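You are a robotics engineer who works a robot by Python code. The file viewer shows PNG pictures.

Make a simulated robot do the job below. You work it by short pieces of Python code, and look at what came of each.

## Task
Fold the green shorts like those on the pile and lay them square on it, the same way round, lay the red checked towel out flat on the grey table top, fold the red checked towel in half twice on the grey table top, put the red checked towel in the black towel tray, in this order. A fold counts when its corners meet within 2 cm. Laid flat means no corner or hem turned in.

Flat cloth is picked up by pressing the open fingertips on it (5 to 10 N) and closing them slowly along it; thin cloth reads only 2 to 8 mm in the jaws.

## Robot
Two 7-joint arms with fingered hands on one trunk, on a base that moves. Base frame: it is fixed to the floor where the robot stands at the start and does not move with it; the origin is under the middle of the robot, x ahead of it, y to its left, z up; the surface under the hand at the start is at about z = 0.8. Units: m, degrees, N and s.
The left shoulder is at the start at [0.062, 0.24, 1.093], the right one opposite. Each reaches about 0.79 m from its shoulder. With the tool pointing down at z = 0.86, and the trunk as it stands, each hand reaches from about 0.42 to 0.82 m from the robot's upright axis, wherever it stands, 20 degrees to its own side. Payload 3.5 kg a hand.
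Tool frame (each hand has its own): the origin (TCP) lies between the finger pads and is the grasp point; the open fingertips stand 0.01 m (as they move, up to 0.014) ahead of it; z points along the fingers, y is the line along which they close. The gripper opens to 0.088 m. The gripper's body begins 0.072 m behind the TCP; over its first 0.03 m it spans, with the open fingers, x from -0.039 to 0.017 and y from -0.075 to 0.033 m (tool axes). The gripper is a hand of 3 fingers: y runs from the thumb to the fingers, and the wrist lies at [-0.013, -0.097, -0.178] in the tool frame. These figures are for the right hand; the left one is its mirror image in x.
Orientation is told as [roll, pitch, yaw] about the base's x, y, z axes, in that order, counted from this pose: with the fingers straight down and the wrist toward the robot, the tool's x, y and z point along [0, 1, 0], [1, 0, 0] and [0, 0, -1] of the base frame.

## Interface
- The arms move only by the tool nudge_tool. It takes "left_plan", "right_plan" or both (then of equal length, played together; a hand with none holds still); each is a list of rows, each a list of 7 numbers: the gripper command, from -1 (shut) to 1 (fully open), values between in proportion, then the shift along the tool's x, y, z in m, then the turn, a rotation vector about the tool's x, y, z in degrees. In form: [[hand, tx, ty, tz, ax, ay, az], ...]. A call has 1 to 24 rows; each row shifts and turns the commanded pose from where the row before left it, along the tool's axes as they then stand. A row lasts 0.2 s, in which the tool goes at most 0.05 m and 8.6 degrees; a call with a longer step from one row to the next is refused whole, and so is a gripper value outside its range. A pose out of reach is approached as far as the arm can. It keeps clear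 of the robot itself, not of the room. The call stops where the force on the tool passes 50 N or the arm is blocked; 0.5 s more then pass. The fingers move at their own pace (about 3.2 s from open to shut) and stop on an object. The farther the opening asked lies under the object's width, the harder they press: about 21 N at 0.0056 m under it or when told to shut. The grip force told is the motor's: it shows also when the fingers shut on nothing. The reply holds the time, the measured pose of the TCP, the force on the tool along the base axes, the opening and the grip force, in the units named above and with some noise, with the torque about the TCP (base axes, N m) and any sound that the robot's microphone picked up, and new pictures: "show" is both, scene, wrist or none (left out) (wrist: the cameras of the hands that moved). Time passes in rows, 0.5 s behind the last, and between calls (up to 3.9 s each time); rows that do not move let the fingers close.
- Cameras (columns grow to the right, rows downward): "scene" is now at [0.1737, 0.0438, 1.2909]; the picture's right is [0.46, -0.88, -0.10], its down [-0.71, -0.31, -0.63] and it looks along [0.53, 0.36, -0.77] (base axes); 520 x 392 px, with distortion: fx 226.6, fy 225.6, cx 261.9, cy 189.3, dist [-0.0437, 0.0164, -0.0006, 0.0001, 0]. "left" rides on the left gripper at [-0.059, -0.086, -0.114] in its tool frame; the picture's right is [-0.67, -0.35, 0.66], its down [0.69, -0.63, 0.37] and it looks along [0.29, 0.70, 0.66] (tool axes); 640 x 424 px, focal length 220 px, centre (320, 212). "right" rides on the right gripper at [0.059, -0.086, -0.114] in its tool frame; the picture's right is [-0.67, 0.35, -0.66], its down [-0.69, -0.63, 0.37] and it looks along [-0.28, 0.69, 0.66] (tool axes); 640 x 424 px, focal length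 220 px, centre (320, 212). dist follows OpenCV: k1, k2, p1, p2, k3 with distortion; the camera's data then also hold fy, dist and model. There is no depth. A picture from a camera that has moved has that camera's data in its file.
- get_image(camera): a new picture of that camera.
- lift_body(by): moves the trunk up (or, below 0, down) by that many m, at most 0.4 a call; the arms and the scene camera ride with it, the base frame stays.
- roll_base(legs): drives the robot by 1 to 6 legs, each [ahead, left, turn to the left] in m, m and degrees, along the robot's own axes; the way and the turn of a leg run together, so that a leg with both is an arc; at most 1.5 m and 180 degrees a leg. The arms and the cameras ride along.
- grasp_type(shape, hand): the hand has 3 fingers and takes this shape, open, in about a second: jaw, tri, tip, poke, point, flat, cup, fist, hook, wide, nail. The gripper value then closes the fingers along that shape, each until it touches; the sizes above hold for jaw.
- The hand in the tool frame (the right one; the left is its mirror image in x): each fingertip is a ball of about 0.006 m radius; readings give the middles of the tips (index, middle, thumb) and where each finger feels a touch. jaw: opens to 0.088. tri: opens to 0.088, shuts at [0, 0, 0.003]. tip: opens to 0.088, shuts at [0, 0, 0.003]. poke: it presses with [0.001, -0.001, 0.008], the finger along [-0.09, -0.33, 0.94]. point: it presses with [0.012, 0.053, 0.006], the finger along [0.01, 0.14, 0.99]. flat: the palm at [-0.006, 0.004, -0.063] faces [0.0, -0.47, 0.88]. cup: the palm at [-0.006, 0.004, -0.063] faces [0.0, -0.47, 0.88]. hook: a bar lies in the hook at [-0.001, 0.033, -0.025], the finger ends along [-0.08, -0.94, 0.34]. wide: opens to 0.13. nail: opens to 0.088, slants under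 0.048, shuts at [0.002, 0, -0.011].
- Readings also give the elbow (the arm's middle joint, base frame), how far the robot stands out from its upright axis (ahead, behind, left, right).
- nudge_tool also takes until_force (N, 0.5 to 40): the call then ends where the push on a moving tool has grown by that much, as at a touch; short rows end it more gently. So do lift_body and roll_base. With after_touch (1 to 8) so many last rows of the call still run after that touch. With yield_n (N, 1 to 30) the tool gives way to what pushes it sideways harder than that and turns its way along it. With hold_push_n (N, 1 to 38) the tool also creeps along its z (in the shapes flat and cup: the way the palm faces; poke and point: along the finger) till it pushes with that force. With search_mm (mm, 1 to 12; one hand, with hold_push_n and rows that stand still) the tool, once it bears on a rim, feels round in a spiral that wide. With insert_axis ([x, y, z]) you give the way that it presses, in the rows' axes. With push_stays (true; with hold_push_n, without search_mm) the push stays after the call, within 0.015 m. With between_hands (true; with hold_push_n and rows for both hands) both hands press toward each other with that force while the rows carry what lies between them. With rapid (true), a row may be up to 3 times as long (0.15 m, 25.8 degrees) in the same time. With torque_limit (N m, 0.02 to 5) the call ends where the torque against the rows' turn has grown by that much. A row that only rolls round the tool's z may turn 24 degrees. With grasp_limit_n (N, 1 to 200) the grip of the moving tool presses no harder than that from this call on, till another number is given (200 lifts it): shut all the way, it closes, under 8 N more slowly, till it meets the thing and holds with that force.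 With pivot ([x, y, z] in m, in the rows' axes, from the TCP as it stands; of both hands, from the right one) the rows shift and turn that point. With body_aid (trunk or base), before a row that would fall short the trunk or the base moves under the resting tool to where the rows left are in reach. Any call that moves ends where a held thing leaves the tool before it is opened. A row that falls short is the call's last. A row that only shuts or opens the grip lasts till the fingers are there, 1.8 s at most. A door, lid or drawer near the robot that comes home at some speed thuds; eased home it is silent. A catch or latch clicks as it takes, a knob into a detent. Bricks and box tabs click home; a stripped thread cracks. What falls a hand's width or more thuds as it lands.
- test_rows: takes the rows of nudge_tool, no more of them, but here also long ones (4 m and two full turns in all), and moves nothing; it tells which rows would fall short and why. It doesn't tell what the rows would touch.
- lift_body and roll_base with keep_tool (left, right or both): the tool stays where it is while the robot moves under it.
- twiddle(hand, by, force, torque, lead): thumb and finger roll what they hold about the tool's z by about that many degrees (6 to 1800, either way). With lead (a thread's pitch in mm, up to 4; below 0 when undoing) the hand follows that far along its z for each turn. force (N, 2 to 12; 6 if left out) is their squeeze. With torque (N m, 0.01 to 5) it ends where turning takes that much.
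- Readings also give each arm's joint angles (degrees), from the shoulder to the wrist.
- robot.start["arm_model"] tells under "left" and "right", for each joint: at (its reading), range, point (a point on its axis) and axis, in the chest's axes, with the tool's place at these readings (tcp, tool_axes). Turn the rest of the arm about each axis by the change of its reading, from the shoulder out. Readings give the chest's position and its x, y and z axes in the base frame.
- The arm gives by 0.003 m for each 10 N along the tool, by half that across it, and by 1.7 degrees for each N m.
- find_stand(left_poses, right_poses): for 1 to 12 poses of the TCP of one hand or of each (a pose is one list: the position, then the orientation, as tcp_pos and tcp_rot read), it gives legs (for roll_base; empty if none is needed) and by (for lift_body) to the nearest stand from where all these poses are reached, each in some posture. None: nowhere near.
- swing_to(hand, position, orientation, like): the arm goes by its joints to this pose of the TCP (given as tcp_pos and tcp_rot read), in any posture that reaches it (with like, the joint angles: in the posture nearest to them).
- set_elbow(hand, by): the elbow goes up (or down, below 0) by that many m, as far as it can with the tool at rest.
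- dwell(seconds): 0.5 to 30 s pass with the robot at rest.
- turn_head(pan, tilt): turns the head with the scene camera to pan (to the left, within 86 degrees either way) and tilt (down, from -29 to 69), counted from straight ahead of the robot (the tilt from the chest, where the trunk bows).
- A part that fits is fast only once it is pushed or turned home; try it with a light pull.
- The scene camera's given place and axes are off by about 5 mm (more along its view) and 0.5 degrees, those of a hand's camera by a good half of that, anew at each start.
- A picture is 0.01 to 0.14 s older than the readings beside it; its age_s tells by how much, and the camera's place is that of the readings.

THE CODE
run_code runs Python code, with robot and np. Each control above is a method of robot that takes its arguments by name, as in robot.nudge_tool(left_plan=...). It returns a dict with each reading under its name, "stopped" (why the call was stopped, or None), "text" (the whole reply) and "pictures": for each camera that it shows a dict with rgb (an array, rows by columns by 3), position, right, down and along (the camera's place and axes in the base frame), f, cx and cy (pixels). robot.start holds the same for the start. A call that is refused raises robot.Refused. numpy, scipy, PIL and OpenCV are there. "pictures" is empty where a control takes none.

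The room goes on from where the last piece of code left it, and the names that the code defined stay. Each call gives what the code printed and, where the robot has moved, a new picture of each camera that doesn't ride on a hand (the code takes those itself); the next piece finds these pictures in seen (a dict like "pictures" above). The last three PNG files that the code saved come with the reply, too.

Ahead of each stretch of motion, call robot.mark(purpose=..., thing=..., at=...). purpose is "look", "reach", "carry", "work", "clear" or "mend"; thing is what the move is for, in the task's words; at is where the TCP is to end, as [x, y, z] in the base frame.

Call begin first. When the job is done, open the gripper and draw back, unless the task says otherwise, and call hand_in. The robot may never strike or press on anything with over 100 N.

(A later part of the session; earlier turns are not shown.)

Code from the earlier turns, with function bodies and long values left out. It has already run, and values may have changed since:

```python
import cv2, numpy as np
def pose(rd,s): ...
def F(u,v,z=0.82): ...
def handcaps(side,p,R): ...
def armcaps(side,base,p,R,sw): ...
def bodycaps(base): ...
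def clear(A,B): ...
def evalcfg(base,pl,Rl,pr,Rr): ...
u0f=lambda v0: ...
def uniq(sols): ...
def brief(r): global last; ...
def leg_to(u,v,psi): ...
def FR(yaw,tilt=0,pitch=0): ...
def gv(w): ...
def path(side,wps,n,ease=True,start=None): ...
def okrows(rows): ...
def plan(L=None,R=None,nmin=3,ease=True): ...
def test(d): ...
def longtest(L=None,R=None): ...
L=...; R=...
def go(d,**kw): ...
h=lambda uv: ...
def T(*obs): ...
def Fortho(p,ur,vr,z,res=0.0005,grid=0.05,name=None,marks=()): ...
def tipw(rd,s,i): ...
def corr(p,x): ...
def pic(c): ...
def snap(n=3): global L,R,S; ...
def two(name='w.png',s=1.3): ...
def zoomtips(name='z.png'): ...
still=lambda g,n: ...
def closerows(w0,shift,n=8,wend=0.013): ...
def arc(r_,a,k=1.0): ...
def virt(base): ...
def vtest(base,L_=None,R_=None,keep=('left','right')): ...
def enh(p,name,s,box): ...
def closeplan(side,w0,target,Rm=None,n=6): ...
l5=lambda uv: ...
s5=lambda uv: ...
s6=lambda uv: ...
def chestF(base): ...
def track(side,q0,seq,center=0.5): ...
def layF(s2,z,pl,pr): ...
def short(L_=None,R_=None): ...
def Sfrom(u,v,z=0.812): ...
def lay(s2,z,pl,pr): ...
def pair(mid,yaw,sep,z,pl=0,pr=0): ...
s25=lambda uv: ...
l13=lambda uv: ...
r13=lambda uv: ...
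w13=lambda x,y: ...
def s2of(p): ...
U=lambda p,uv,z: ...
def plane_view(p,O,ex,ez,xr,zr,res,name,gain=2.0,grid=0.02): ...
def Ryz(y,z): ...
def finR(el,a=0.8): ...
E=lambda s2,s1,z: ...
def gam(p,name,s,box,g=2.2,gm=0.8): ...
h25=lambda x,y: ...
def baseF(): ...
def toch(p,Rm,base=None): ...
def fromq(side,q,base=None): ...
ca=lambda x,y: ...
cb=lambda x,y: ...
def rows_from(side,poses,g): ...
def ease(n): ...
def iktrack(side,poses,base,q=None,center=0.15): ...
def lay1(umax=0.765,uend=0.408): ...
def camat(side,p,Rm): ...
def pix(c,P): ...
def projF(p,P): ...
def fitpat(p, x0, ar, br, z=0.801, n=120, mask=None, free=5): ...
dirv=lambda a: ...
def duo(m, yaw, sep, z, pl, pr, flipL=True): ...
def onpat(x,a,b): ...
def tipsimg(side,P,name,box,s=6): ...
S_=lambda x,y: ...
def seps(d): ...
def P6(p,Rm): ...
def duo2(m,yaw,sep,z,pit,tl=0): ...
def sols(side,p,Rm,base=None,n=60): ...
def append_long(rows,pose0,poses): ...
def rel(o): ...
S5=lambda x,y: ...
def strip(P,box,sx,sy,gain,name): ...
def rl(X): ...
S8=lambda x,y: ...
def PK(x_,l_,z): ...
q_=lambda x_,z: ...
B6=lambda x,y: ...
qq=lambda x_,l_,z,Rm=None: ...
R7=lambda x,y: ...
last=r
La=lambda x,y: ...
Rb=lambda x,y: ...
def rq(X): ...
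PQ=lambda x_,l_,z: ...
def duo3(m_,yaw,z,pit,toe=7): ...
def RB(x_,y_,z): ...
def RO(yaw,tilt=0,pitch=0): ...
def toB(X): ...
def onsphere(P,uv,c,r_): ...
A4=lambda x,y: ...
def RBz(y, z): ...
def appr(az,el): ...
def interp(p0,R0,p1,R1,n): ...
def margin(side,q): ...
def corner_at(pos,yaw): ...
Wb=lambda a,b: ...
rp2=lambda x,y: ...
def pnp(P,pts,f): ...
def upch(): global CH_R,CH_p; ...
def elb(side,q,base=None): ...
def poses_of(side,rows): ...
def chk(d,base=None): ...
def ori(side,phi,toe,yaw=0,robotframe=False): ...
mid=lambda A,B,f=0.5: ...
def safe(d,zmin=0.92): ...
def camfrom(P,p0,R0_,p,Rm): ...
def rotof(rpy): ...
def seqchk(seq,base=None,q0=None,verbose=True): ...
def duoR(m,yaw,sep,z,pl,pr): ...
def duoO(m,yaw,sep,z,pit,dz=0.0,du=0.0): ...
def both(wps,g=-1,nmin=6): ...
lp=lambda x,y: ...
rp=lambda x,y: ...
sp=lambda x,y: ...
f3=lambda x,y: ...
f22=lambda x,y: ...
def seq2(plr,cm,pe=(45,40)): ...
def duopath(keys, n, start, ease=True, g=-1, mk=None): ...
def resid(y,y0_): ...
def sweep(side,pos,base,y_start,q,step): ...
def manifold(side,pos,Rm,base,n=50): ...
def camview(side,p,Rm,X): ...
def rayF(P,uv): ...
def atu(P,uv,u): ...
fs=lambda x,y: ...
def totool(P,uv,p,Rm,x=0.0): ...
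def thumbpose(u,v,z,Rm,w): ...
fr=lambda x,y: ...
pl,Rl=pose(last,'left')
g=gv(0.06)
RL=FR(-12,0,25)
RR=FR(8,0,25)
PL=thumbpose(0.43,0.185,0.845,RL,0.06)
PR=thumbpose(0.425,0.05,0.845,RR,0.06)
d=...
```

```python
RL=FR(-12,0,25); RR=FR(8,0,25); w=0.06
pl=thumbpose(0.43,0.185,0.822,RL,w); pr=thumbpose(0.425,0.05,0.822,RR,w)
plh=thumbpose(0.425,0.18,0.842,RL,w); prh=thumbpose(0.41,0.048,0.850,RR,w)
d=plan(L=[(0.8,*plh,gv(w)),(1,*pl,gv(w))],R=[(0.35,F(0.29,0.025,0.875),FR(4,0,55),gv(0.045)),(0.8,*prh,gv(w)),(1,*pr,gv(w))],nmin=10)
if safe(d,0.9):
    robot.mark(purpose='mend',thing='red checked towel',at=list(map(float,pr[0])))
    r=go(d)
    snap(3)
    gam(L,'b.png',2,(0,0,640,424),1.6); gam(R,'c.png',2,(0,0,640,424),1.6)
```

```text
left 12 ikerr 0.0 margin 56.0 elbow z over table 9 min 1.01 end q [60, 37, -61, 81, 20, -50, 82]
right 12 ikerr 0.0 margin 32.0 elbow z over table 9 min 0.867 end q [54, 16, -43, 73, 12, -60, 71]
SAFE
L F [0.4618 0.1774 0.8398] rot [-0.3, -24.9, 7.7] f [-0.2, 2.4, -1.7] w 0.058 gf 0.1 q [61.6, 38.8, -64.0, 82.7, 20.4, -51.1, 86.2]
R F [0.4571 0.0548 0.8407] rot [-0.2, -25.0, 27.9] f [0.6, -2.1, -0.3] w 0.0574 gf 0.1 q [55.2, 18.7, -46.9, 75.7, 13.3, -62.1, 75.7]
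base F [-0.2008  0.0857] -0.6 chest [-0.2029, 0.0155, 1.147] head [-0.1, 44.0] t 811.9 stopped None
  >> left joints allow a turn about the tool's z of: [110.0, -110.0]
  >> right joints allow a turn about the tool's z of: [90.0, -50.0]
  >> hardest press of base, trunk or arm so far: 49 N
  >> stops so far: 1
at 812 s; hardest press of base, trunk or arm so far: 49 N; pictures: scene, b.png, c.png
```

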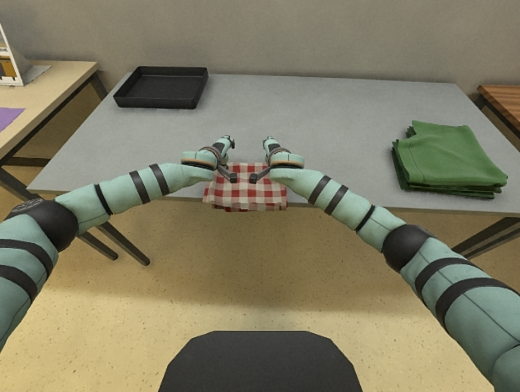

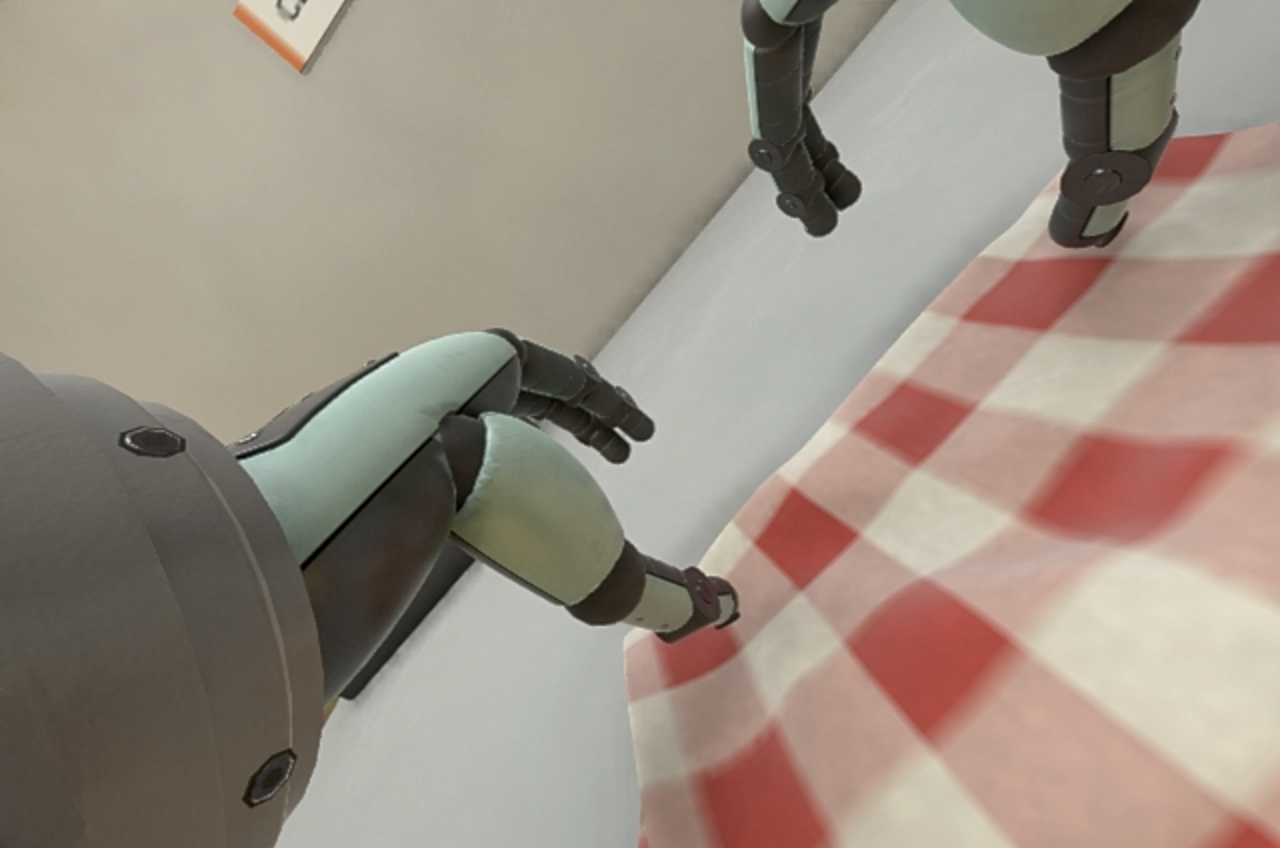

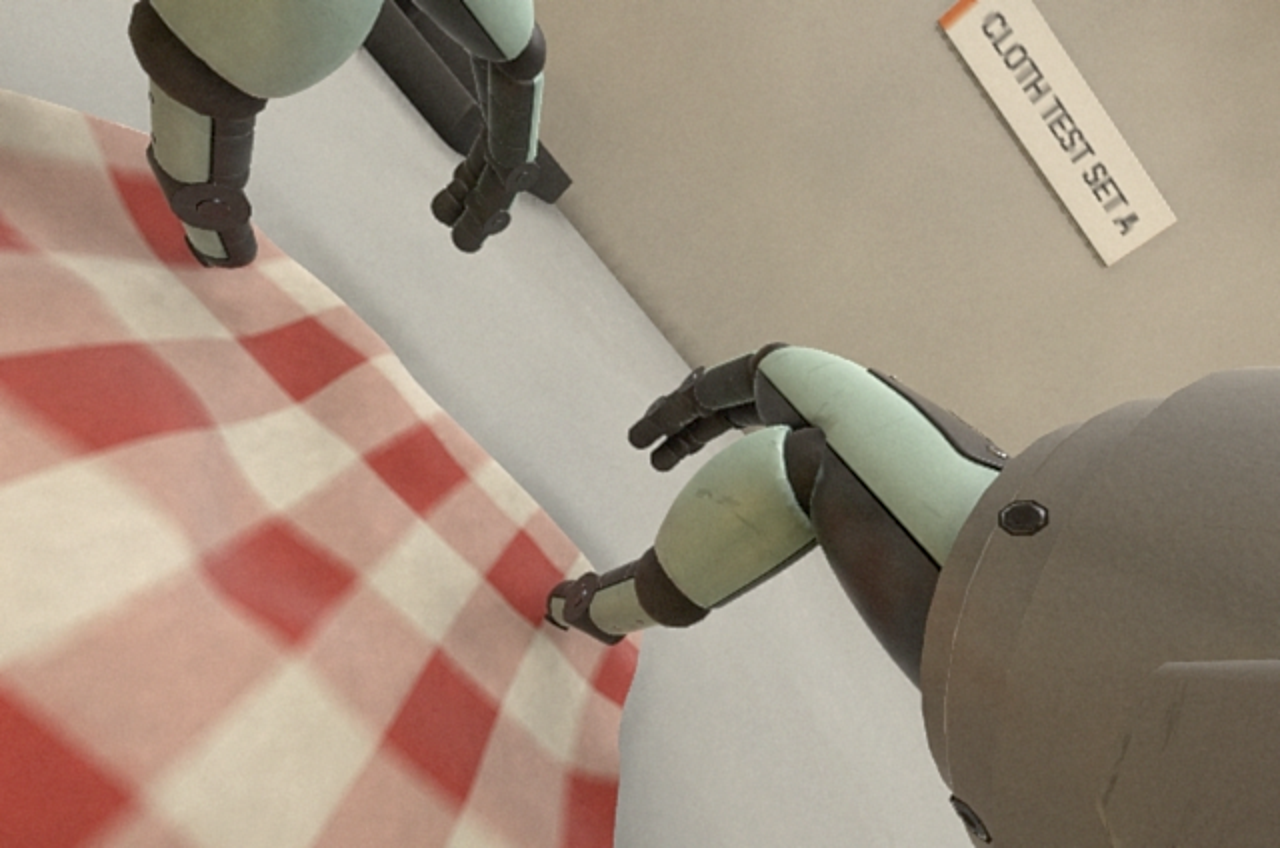

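```python
def shiftrows(side,dF,n,g):
    p,Rm=pose(last,side); dv=Rm.T@(F(*dF)-F(0,0,0))/n
    return [[g]+list(map(float,dv))+[0,0,0] for _ in range(n)]
g=gv(0.06)
robot.mark(purpose='mend',thing='red checked towel',at=list(map(float,F(0.512,0.055,0.826))))
r=go({s+'_plan':shiftrows(s,(0,0,-0.012),2,g) for s in('left','right')})
r=go({s+'_plan':still(g,2)+shiftrows(s,(0.055,0,0),9,g) for s in('left','right')},hold_push_n=4)
snap(3)
Fortho(S,(0.28,0.60),(-0.08,0.32),0.803,res=0.0005,grid=0.05,name='a.png')
gam(L,'b.png',2,(0,0,640,424),1.6); gam(R,'c.png',2,(0,0,640,424),1.6)
```

```text
L F [0.462  0.1777 0.8281] rot [-0.3, -24.9, 7.7] f [-0.4, 2.0, 0.3] w 0.058 gf 0.1 q [60.6, 37.8, -64.0, 80.9, 18.4, -49.7, 86.3]
R F [0.4568 0.0546 0.829 ] rot [-0.2, -25.0, 27.9] f [0.1, -1.6, 0.3] w 0.0572 gf 0.1 q [54.6, 18.1, -47.4, 74.1, 11.4, -60.2, 76.1]
base F [-0.2008  0.0857] -0.6 chest [-0.2031, 0.0154, 1.147] head [-0.1, 44.0] t 812.7 stopped None
  >> left joints allow a turn about the tool's z of: [100.0, -110.0]
  >> right joints allow a turn about the tool's z of: [80.0, -50.0]
  >> hardest press of base, trunk or arm so far: 49 N
  >> stops so far: 1
L F [0.5164 0.1779 0.8285] rot [-0.2, -24.8, 7.7] f [-1.2, 1.8, 1.1] w 0.0622 gf 0.1 q [67.1, 31.7, -66.1, 62.3, 21.2, -37.6, 79.0]
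R F [0.512  0.0549 0.8289] rot [-0.2, -24.9, 28.0] f [-1.3, -1.8, -1.2] w 0.0588 gf 0.1 q [63.6, 13.7, -48.1, 53.6, 11.8, -46.9, 71.7]
base F [-0.2008  0.0857] -0.6 chest [-0.2028, 0.0154, 1.147] head [-0.1, 44.0] t 815.4 stopped None
  >> left joints allow a turn about the tool's z of: [60.0, -70.0]
  >> right joints allow a turn about the tool's z of: [50.0, -30.0]
  >> hardest press of base, trunk or arm so far: 49 N
  >> stops so far: 1
at 815 s; hardest press of base, trunk or arm so far: 49 N; pictures: scene, a.png, b.png, c.png
```

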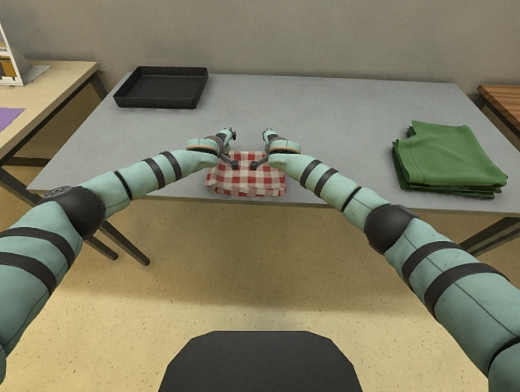

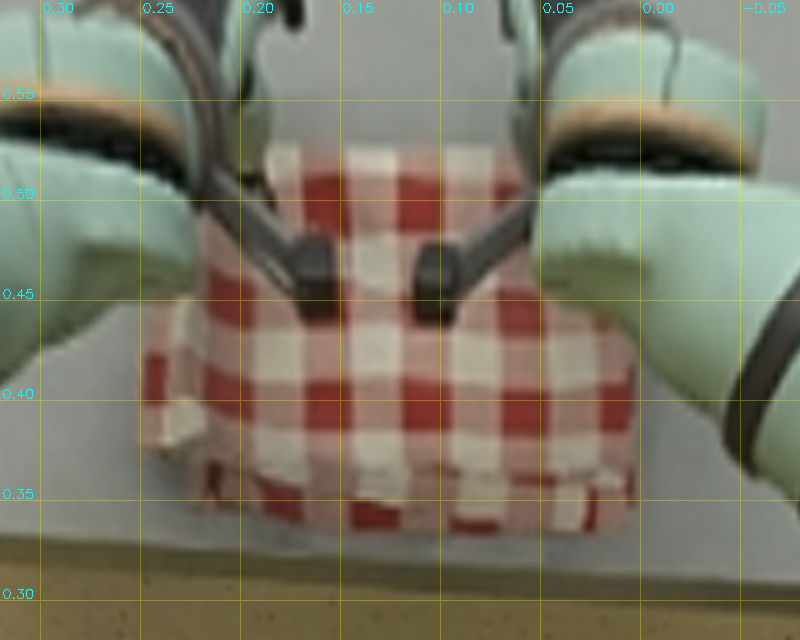

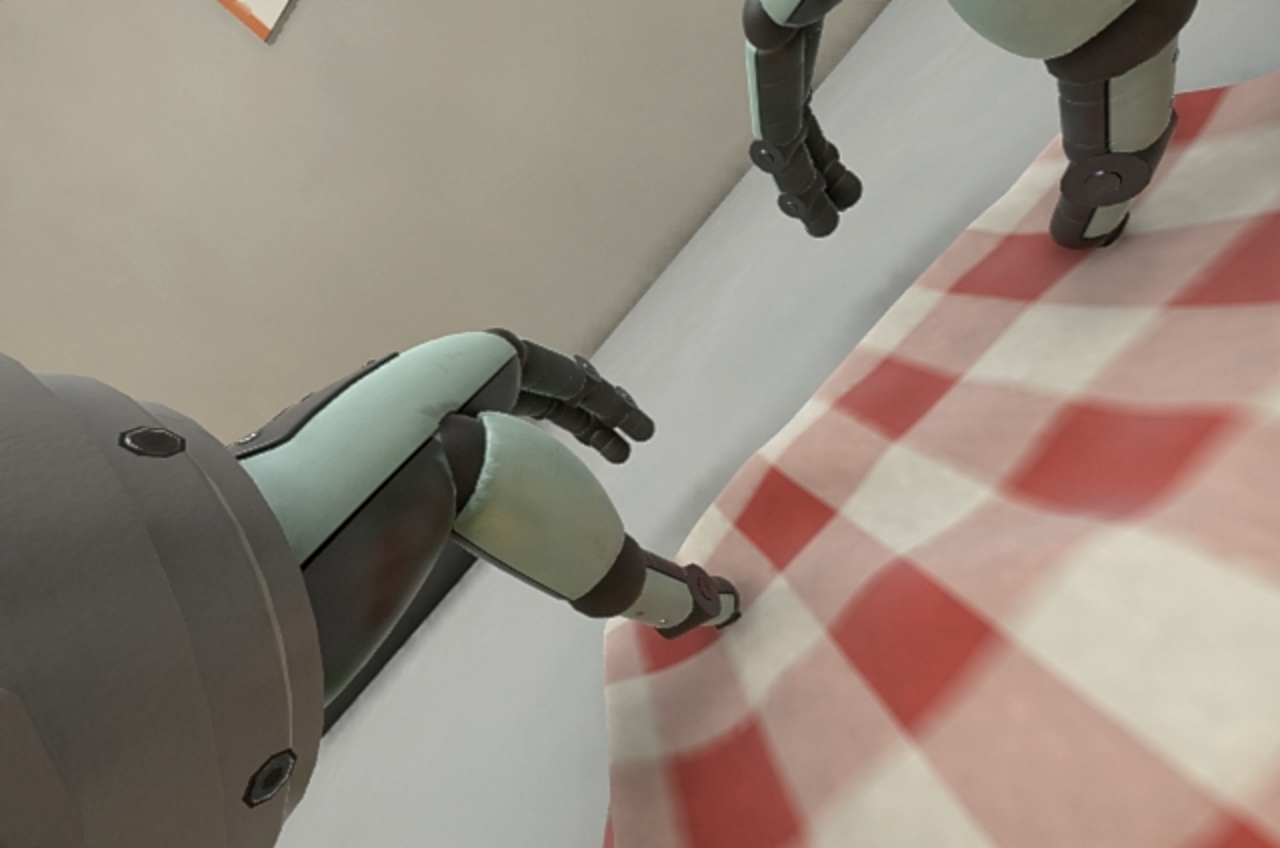

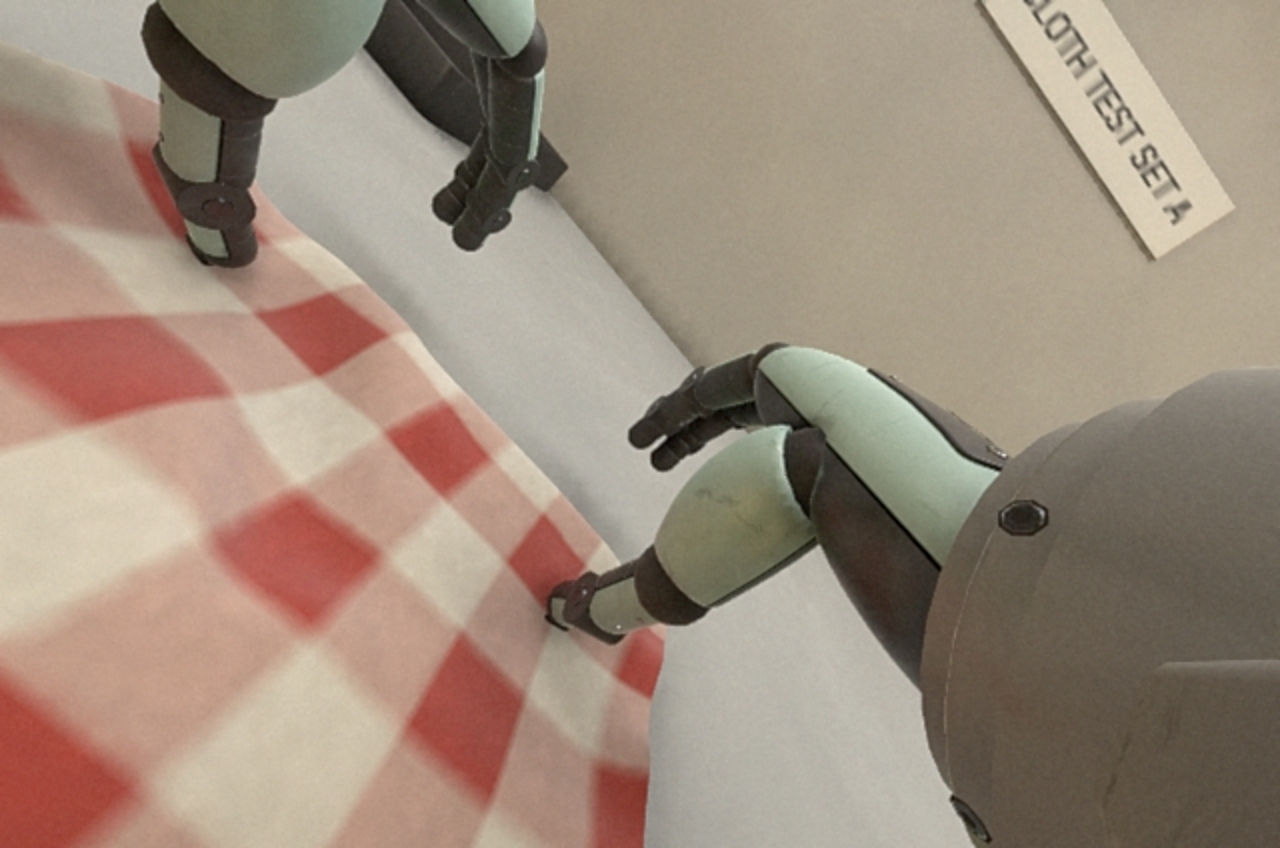

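```python
RL=FR(-15,0,25); RR=FR(8,0,25); w=0.06; g=gv(w)
pL,RL0=pose(last,'left'); pR,RR0=pose(last,'right'); up=np.array([0,0,1.])
pl=thumbpose(0.356,0.208,0.832,RL,w); pr=thumbpose(0.347,0.06,0.832,RR,w)
d=plan(L=[(0.3,pL+0.025*up,RL0,g),(0.75,pl[0]+0.012*up+F(0.02,0,0),RL,g),(1,*pl,g)],R=[(0.3,pR+0.025*up,RR0,g),(0.75,pr[0]+0.012*up+F(0.02,0,0),RR,g),(1,*pr,g)],nmin=10)
if safe(d,0.9):
    robot.mark(purpose='mend',thing='red checked towel',at=list(map(float,pr[0])))
    r=go(d)
    snap(3)
    Fortho(S,(0.28,0.60),(-0.08,0.32),0.803,res=0.0005,grid=0.05,name='a.png')
    gam(L,'b.png',2,(0,0,640,424),1.6); gam(R,'c.png',2,(0,0,640,424),1.6)
```

```text
left 10 ikerr 0.0 margin 41.0 elbow z over table 9 min 1.006 end q [51, 48, -58, 103, 20, -58, 85]
right 10 ikerr 0.0 margin 36.0 elbow z over table 9 min 0.926 end q [46, 19, -46, 95, 13, -77, 79]
SAFE
L F [0.3871 0.1999 0.8501] rot [0.1, -25.1, 5.1] f [-1.4, 2.2, 1.1] w 0.058 gf 0.0 q [53.5, 49.2, -61.7, 104.3, 19.8, -59.5, 89.6]
R F [0.3789 0.0651 0.8496] rot [0.1, -25.1, 27.8] f [-0.2, -0.7, -0.8] w 0.0592 gf 0.0 q [44.9, 18.9, -45.7, 96.0, 12.3, -77.6, 79.0]
base F [-0.2008  0.0857] -0.6 chest [-0.2034, 0.0155, 1.1467] head [-0.1, 44.0] t 817.9 stopped None
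  >> left joints allow a turn about the tool's z of: [320.0, -120.0]
  >> right joints allow a turn about the tool's z of: [50.0, -70.0]
  >> hardest press of base, trunk or arm so far: 49 N
  >> stops so far: 1
at 818 s; hardest press of base, trunk or arm so far: 49 N; pictures: scene, a.png, b.png, c.png
```

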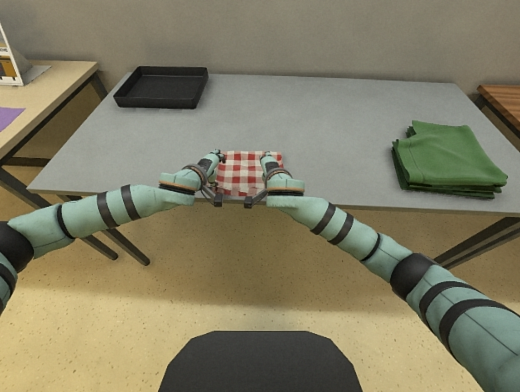

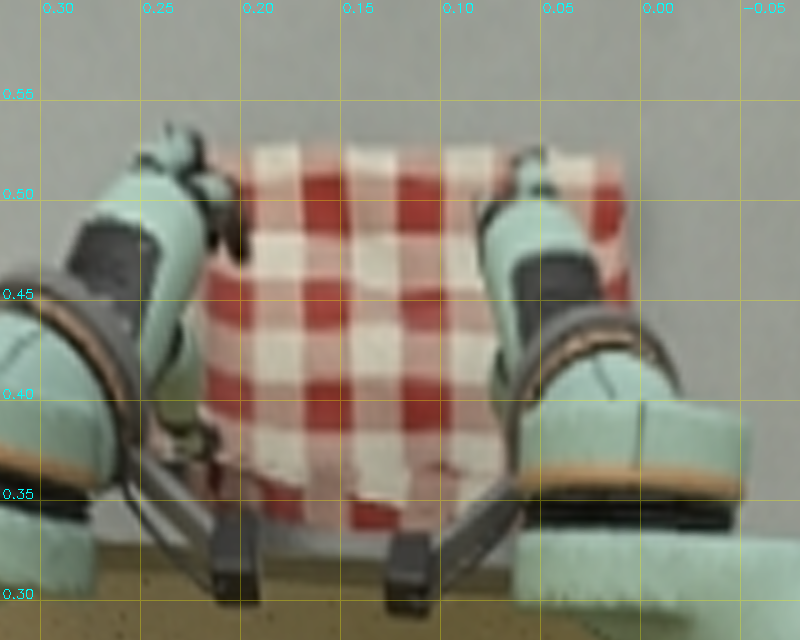

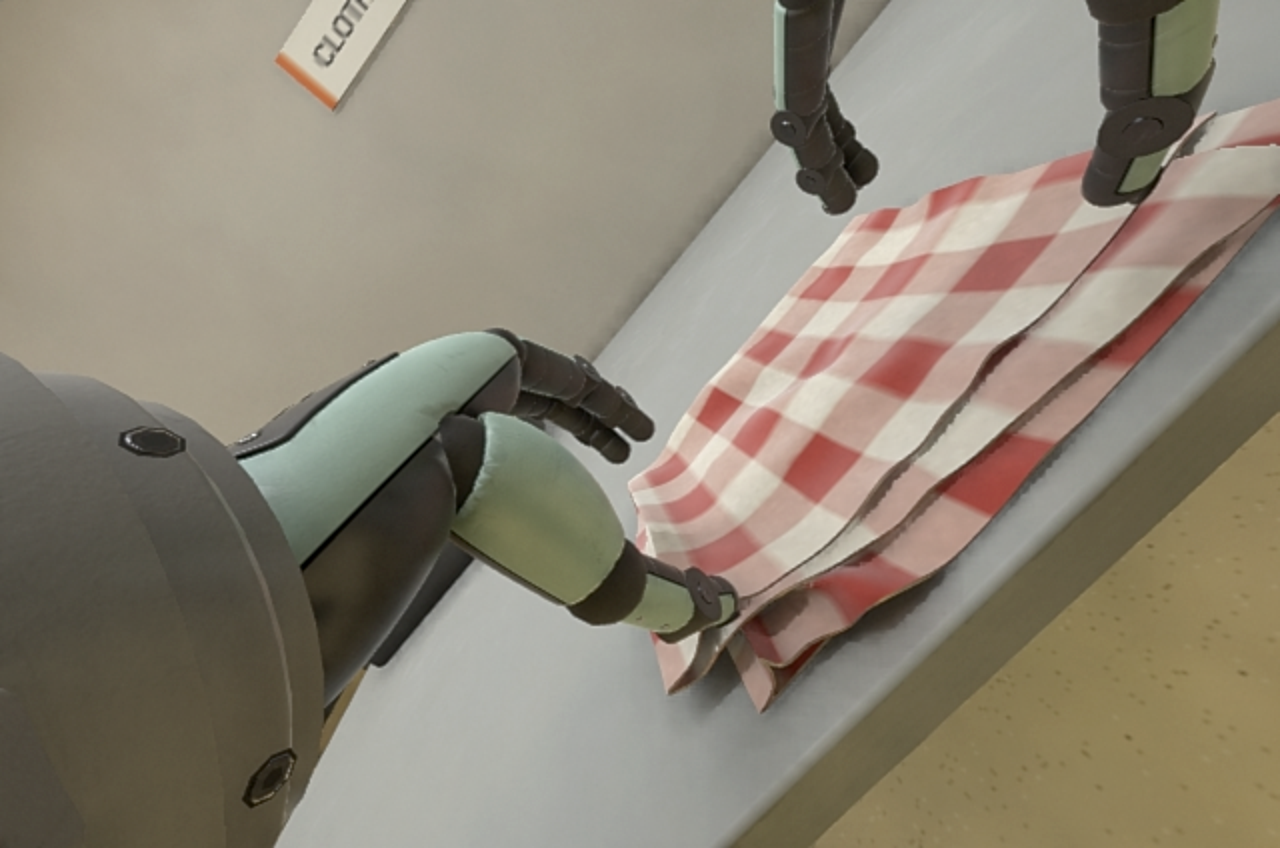

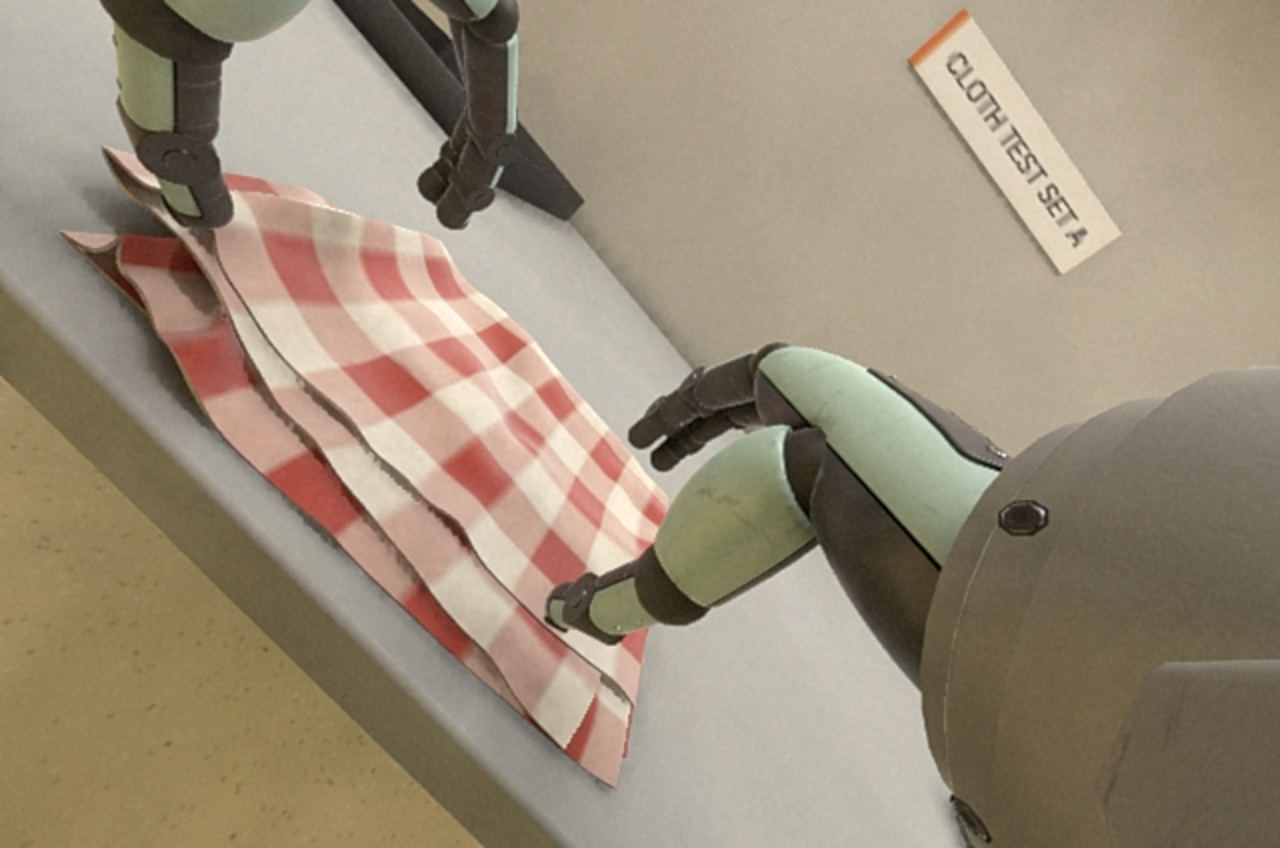

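```python
print('B gusset',T((L,(381.5,356)),(R,(30.5,116))))
print('T gusset',T((L,(334,347)),(R,(52,74))))
print('T1',T((L,(606.5,56.5)),(R,(317.5,352))))
for n_,uv,z in (('B2',(307.5,393.5),0.803),('T2',(282.5,374.5),0.806),('T1',(317.5,352),0.809),('B1',(312.5,378.5),0.801)): print(n_,U(R,uv,z))
Fortho(L,(0.30,0.42),(0.10,0.28),0.806,res=0.0002,grid=0.02,name='a.png')
Fortho(R,(0.30,0.42),(-0.02,0.16),0.806,res=0.0002,grid=0.02,name='b.png')
gam(L,'c.png',6,(300,240,480,380),1.6)
```

```text
B gusset (array([0.3451, 0.2238, 0.8034]), [0.0, 0.0])
T gusset (array([0.3638, 0.2443, 0.8158]), [0.0001, 0.0001])
T1 (array([0.3637, 0.0041, 0.8049]), [0.0001, 0.0001])
B2 [0.335  0.0053 0.803 ]
T2 [0.3308 0.0296 0.806 ]
T1 [0.3594 0.0077 0.809 ]
B1 [0.3473 0.0014 0.801 ]
at 818 s; hardest press of base, trunk or arm so far: 49 N; pictures: a.png, b.png, c.png
```

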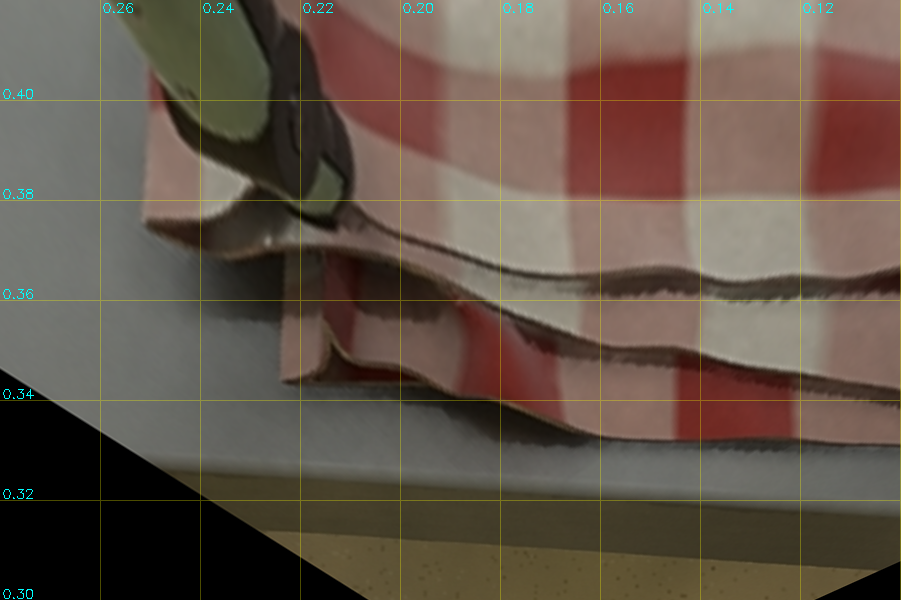

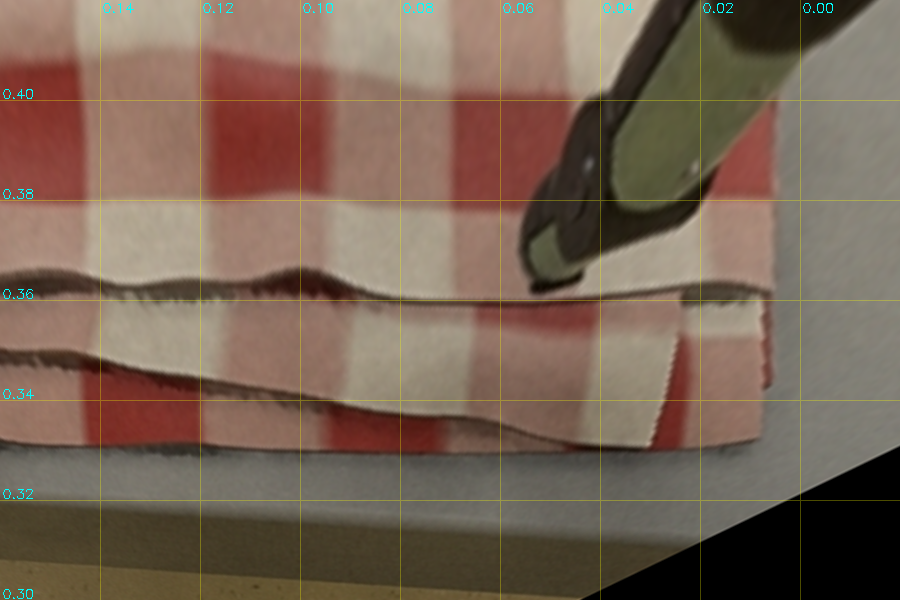

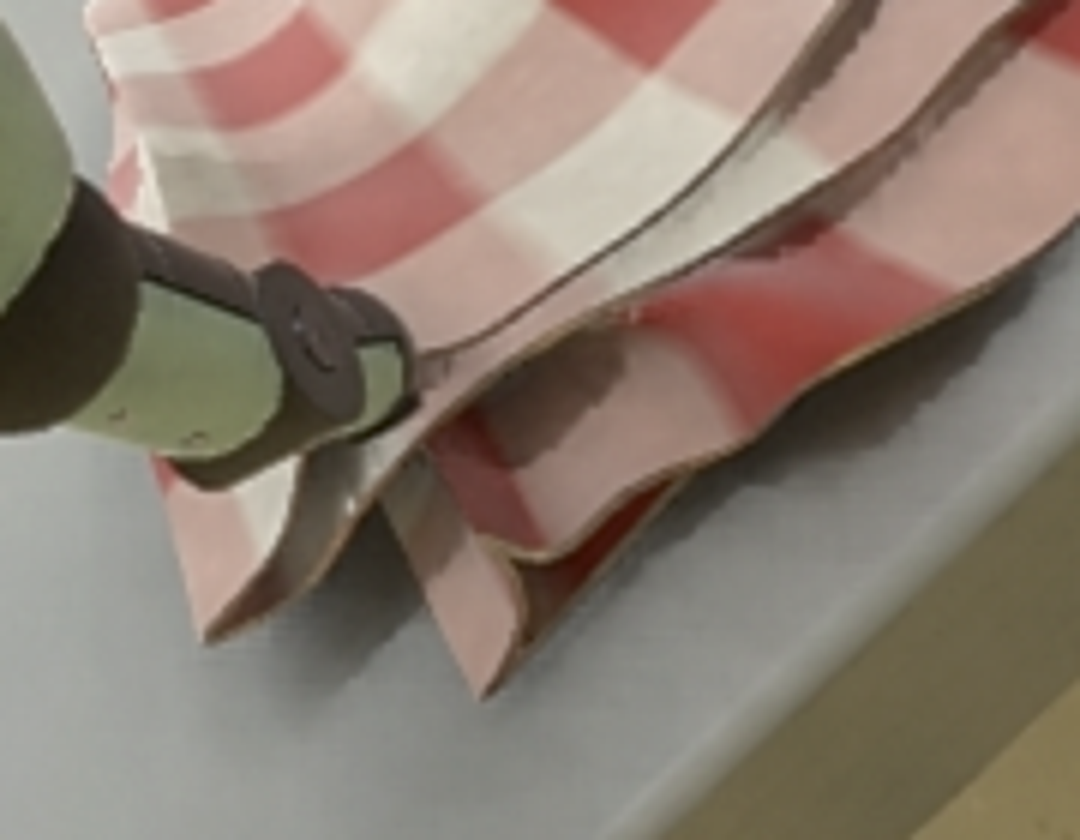

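```python
pl=thumbpose(0.349,0.202,0.809,RL,w); pr=thumbpose(0.346,0.06,0.810,RR,w)
plm=thumbpose(0.345,0.203,0.822,RL,w)
d=plan(L=[(0.5,*plm,g),(1,*pl,g)],R=[(1,*pr,g)],nmin=4)
robot.mark(purpose='mend',thing='red checked towel',at=list(map(float,pl[0])))
r=go(d)
r=go({'left_plan':still(g,3)+shiftrows('left',(-0.001,0.012,0),4,g),'right_plan':still(g,7)},hold_push_n=5)
snap(3)
print(last['left_fingertips'],last['right_fingertips'])
gam(L,'b.png',2,(0,0,640,424),1.6); gam(R,'c.png',2,(0,0,640,424),1.6)
```

```text
L F [0.3797 0.193  0.8272] rot [0.1, -25.0, 5.1] f [-1.7, 3.3, 0.3] w 0.058 gf 0.1 q [50.9, 46.7, -62.0, 102.7, 15.6, -59.0, 90.5]
R F [0.3778 0.0642 0.8288] rot [0.1, -25.1, 27.8] f [-1.1, -1.5, 0.0] w 0.0592 gf 0.0 q [43.7, 18.8, -46.9, 93.7, 9.1, -74.2, 79.7]
base F [-0.2008  0.0857] -0.6 chest [-0.2037, 0.0153, 1.1468] head [-0.1, 44.0] t 819.1 stopped None
  >> left joints allow a turn about the tool's z of: [320.0, -120.0]
  >> right joints allow a turn about the tool's z of: [50.0, -70.0]
  >> hardest press of base, trunk or arm so far: 49 N
  >> stops so far: 1
L F [0.3798 0.203  0.8262] rot [-0.1, -24.9, 5.2] f [0.1, -3.1, 7.6] w 0.0596 gf 0.0 q [50.3, 48.1, -61.7, 102.7, 15.6, -57.1, 89.9]
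R F [0.378  0.0642 0.8275] rot [0.3, -25.0, 27.8] f [-0.3, -1.0, 4.9] w 0.058 gf 0.0 q [43.8, 18.6, -47.0, 93.1, 9.1, -73.7, 79.6]
base F [-0.2008  0.0857] -0.6 chest [-0.2049, 0.0142, 1.1468] head [-0.1, 44.0] t 821.0 stopped None
  >> left joints allow a turn about the tool's z of: [310.0, -120.0]
  >> right joints allow a turn about the tool's z of: [50.0, -70.0]
  >> hardest press of base, trunk or arm so far: 49 N
  >> stops so far: 1
[[-0.005, 0.0349, 0.0026], [0.0092, 0.0356, 0.0024], [-0.0019, -0.0343, 0.0034]] [[0.0056, 0.0357, 0.0033], [-0.0088, 0.0362, 0.0024], [-0.0007, -0.0358, 0.0021]]
at 821 s; hardest press of base, trunk or arm so far: 49 N; pictures: scene, b.png, c.png
```

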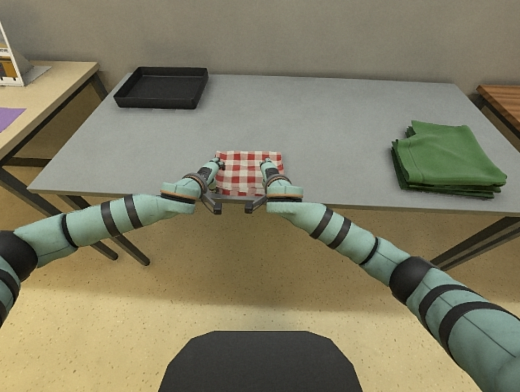

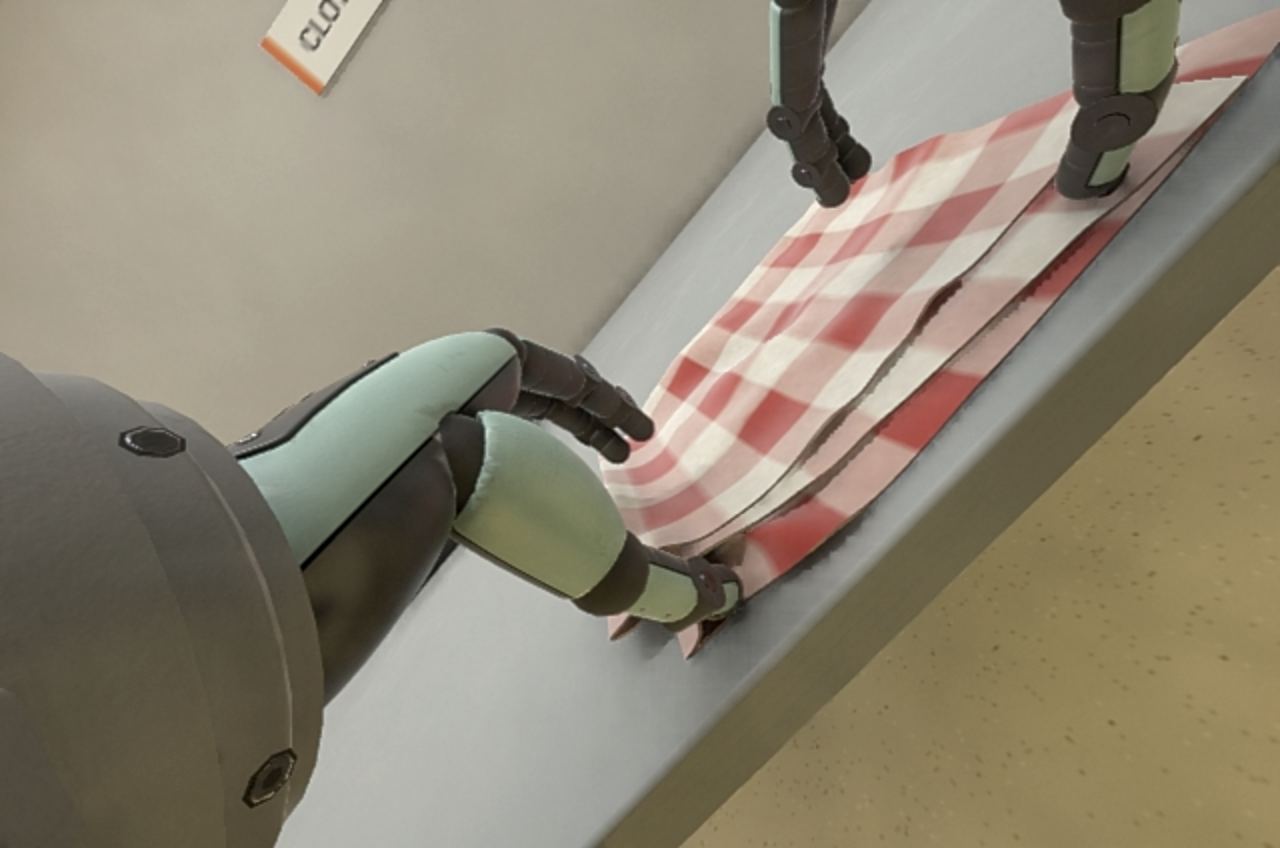

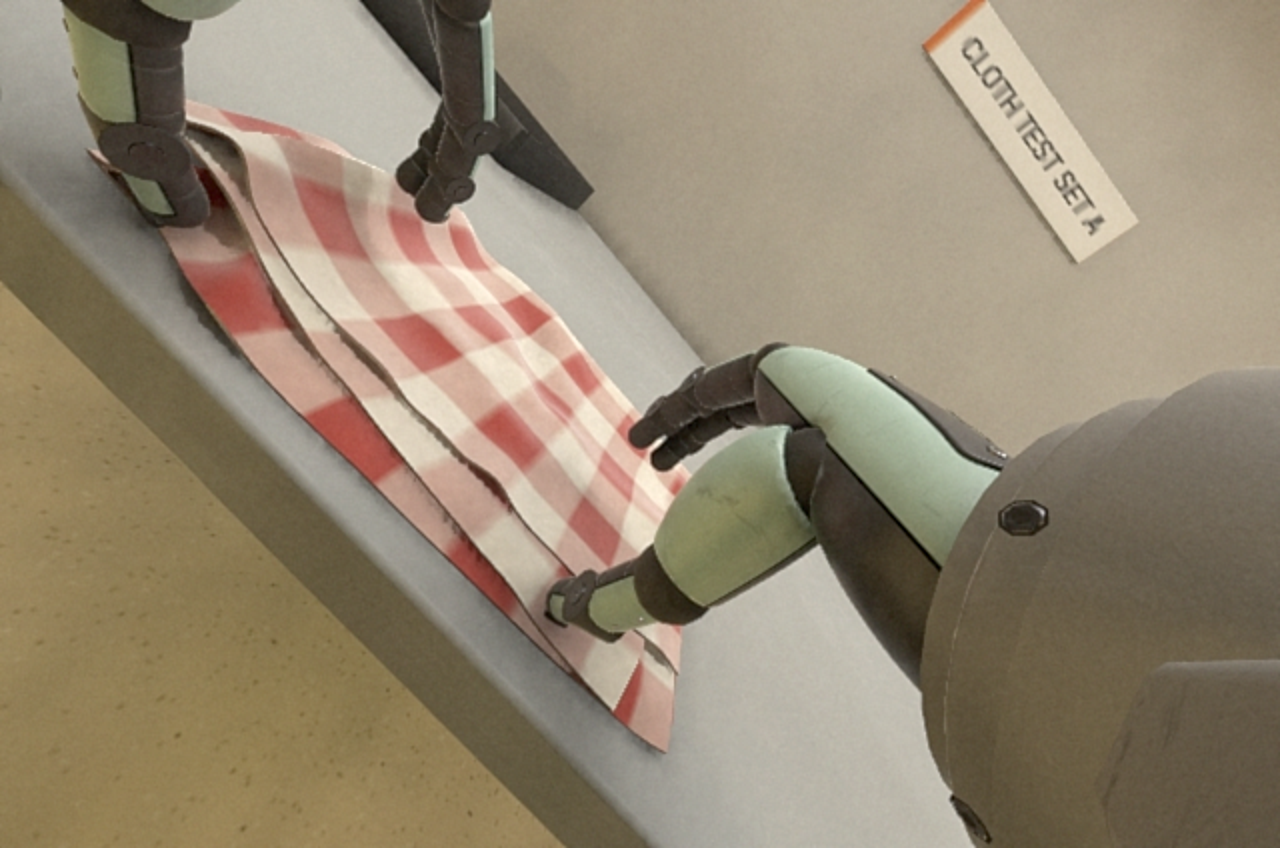

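```python
r=go({'left_plan':still(g,2)},hold_push_n=8,push_stays=True)
robot.mark(purpose='mend',thing='red checked towel',at=list(map(float,F(0.378,0.040,0.828))))
r=go({'right_plan':still(g,1)+shiftrows('right',(0,-0.024,0),8,g)},hold_push_n=3.5)
snap(3)
Fortho(R,(0.30,0.42),(-0.04,0.14),0.805,res=0.0002,grid=0.02,name='a.png')
gam(L,'b.png',2,(0,0,640,424),1.6); gam(R,'c.png',2,(0,0,640,424),1.6)
```

```text
L F [0.3799 0.2026 0.8264] rot [-0.1, -24.8, 5.2] f [0.0, -2.6, 9.6] w 0.06 gf 0.1 q [50.4, 48.0, -61.7, 102.6, 15.7, -57.2, 89.9]
R F [0.378  0.0643 0.8278] rot [0.3, -25.0, 27.7] f [0.1, -0.5, 5.3] w 0.0596 gf 0.0 q [43.8, 18.6, -46.9, 93.0, 9.1, -73.7, 79.7]
base F [-0.2008  0.0857] -0.6 chest [-0.2051, 0.014, 1.1468] head [-0.1, 44.0] t 821.9 stopped None
  >> left_mean force: [-0.09, -2.64, 9.15]
  >> left_still pressing with: 8
  >> right_mean force: [-0.24, -0.79, 4.85]
  >> left joints allow a turn about the tool's z of: [310.0, -120.0]
  >> hardest press of base, trunk or arm so far: 49 N
  >> stops so far: 1
L F [0.3794 0.2035 0.8259] rot [0.0, -24.7, 5.2] f [-0.6, -0.2, 8.5] w 0.0588 gf 0.0 q [50.4, 48.0, -61.7, 102.6, 15.8, -57.2, 89.8]
R F [0.3777 0.0408 0.8274] rot [0.4, -25.0, 27.6] f [-1.8, 2.1, 3.8] w 0.0586 gf 0.0 q [42.1, 22.0, -45.7, 95.7, 10.4, -72.3, 78.4]
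base F [-0.2009  0.0857] -0.6 chest [-0.2055, 0.0146, 1.1468] head [-0.1, 44.0] t 824.2 stopped None
  >> left_still pressing with: 8
  >> right joints allow a turn about the tool's z of: [60.0, -70.0]
  >> hardest press of base, trunk or arm so far: 49 N
  >> stops so far: 1
at 824 s; hardest press of base, trunk or arm so far: 49 N; pictures: scene, a.png, b.png, c.png
```

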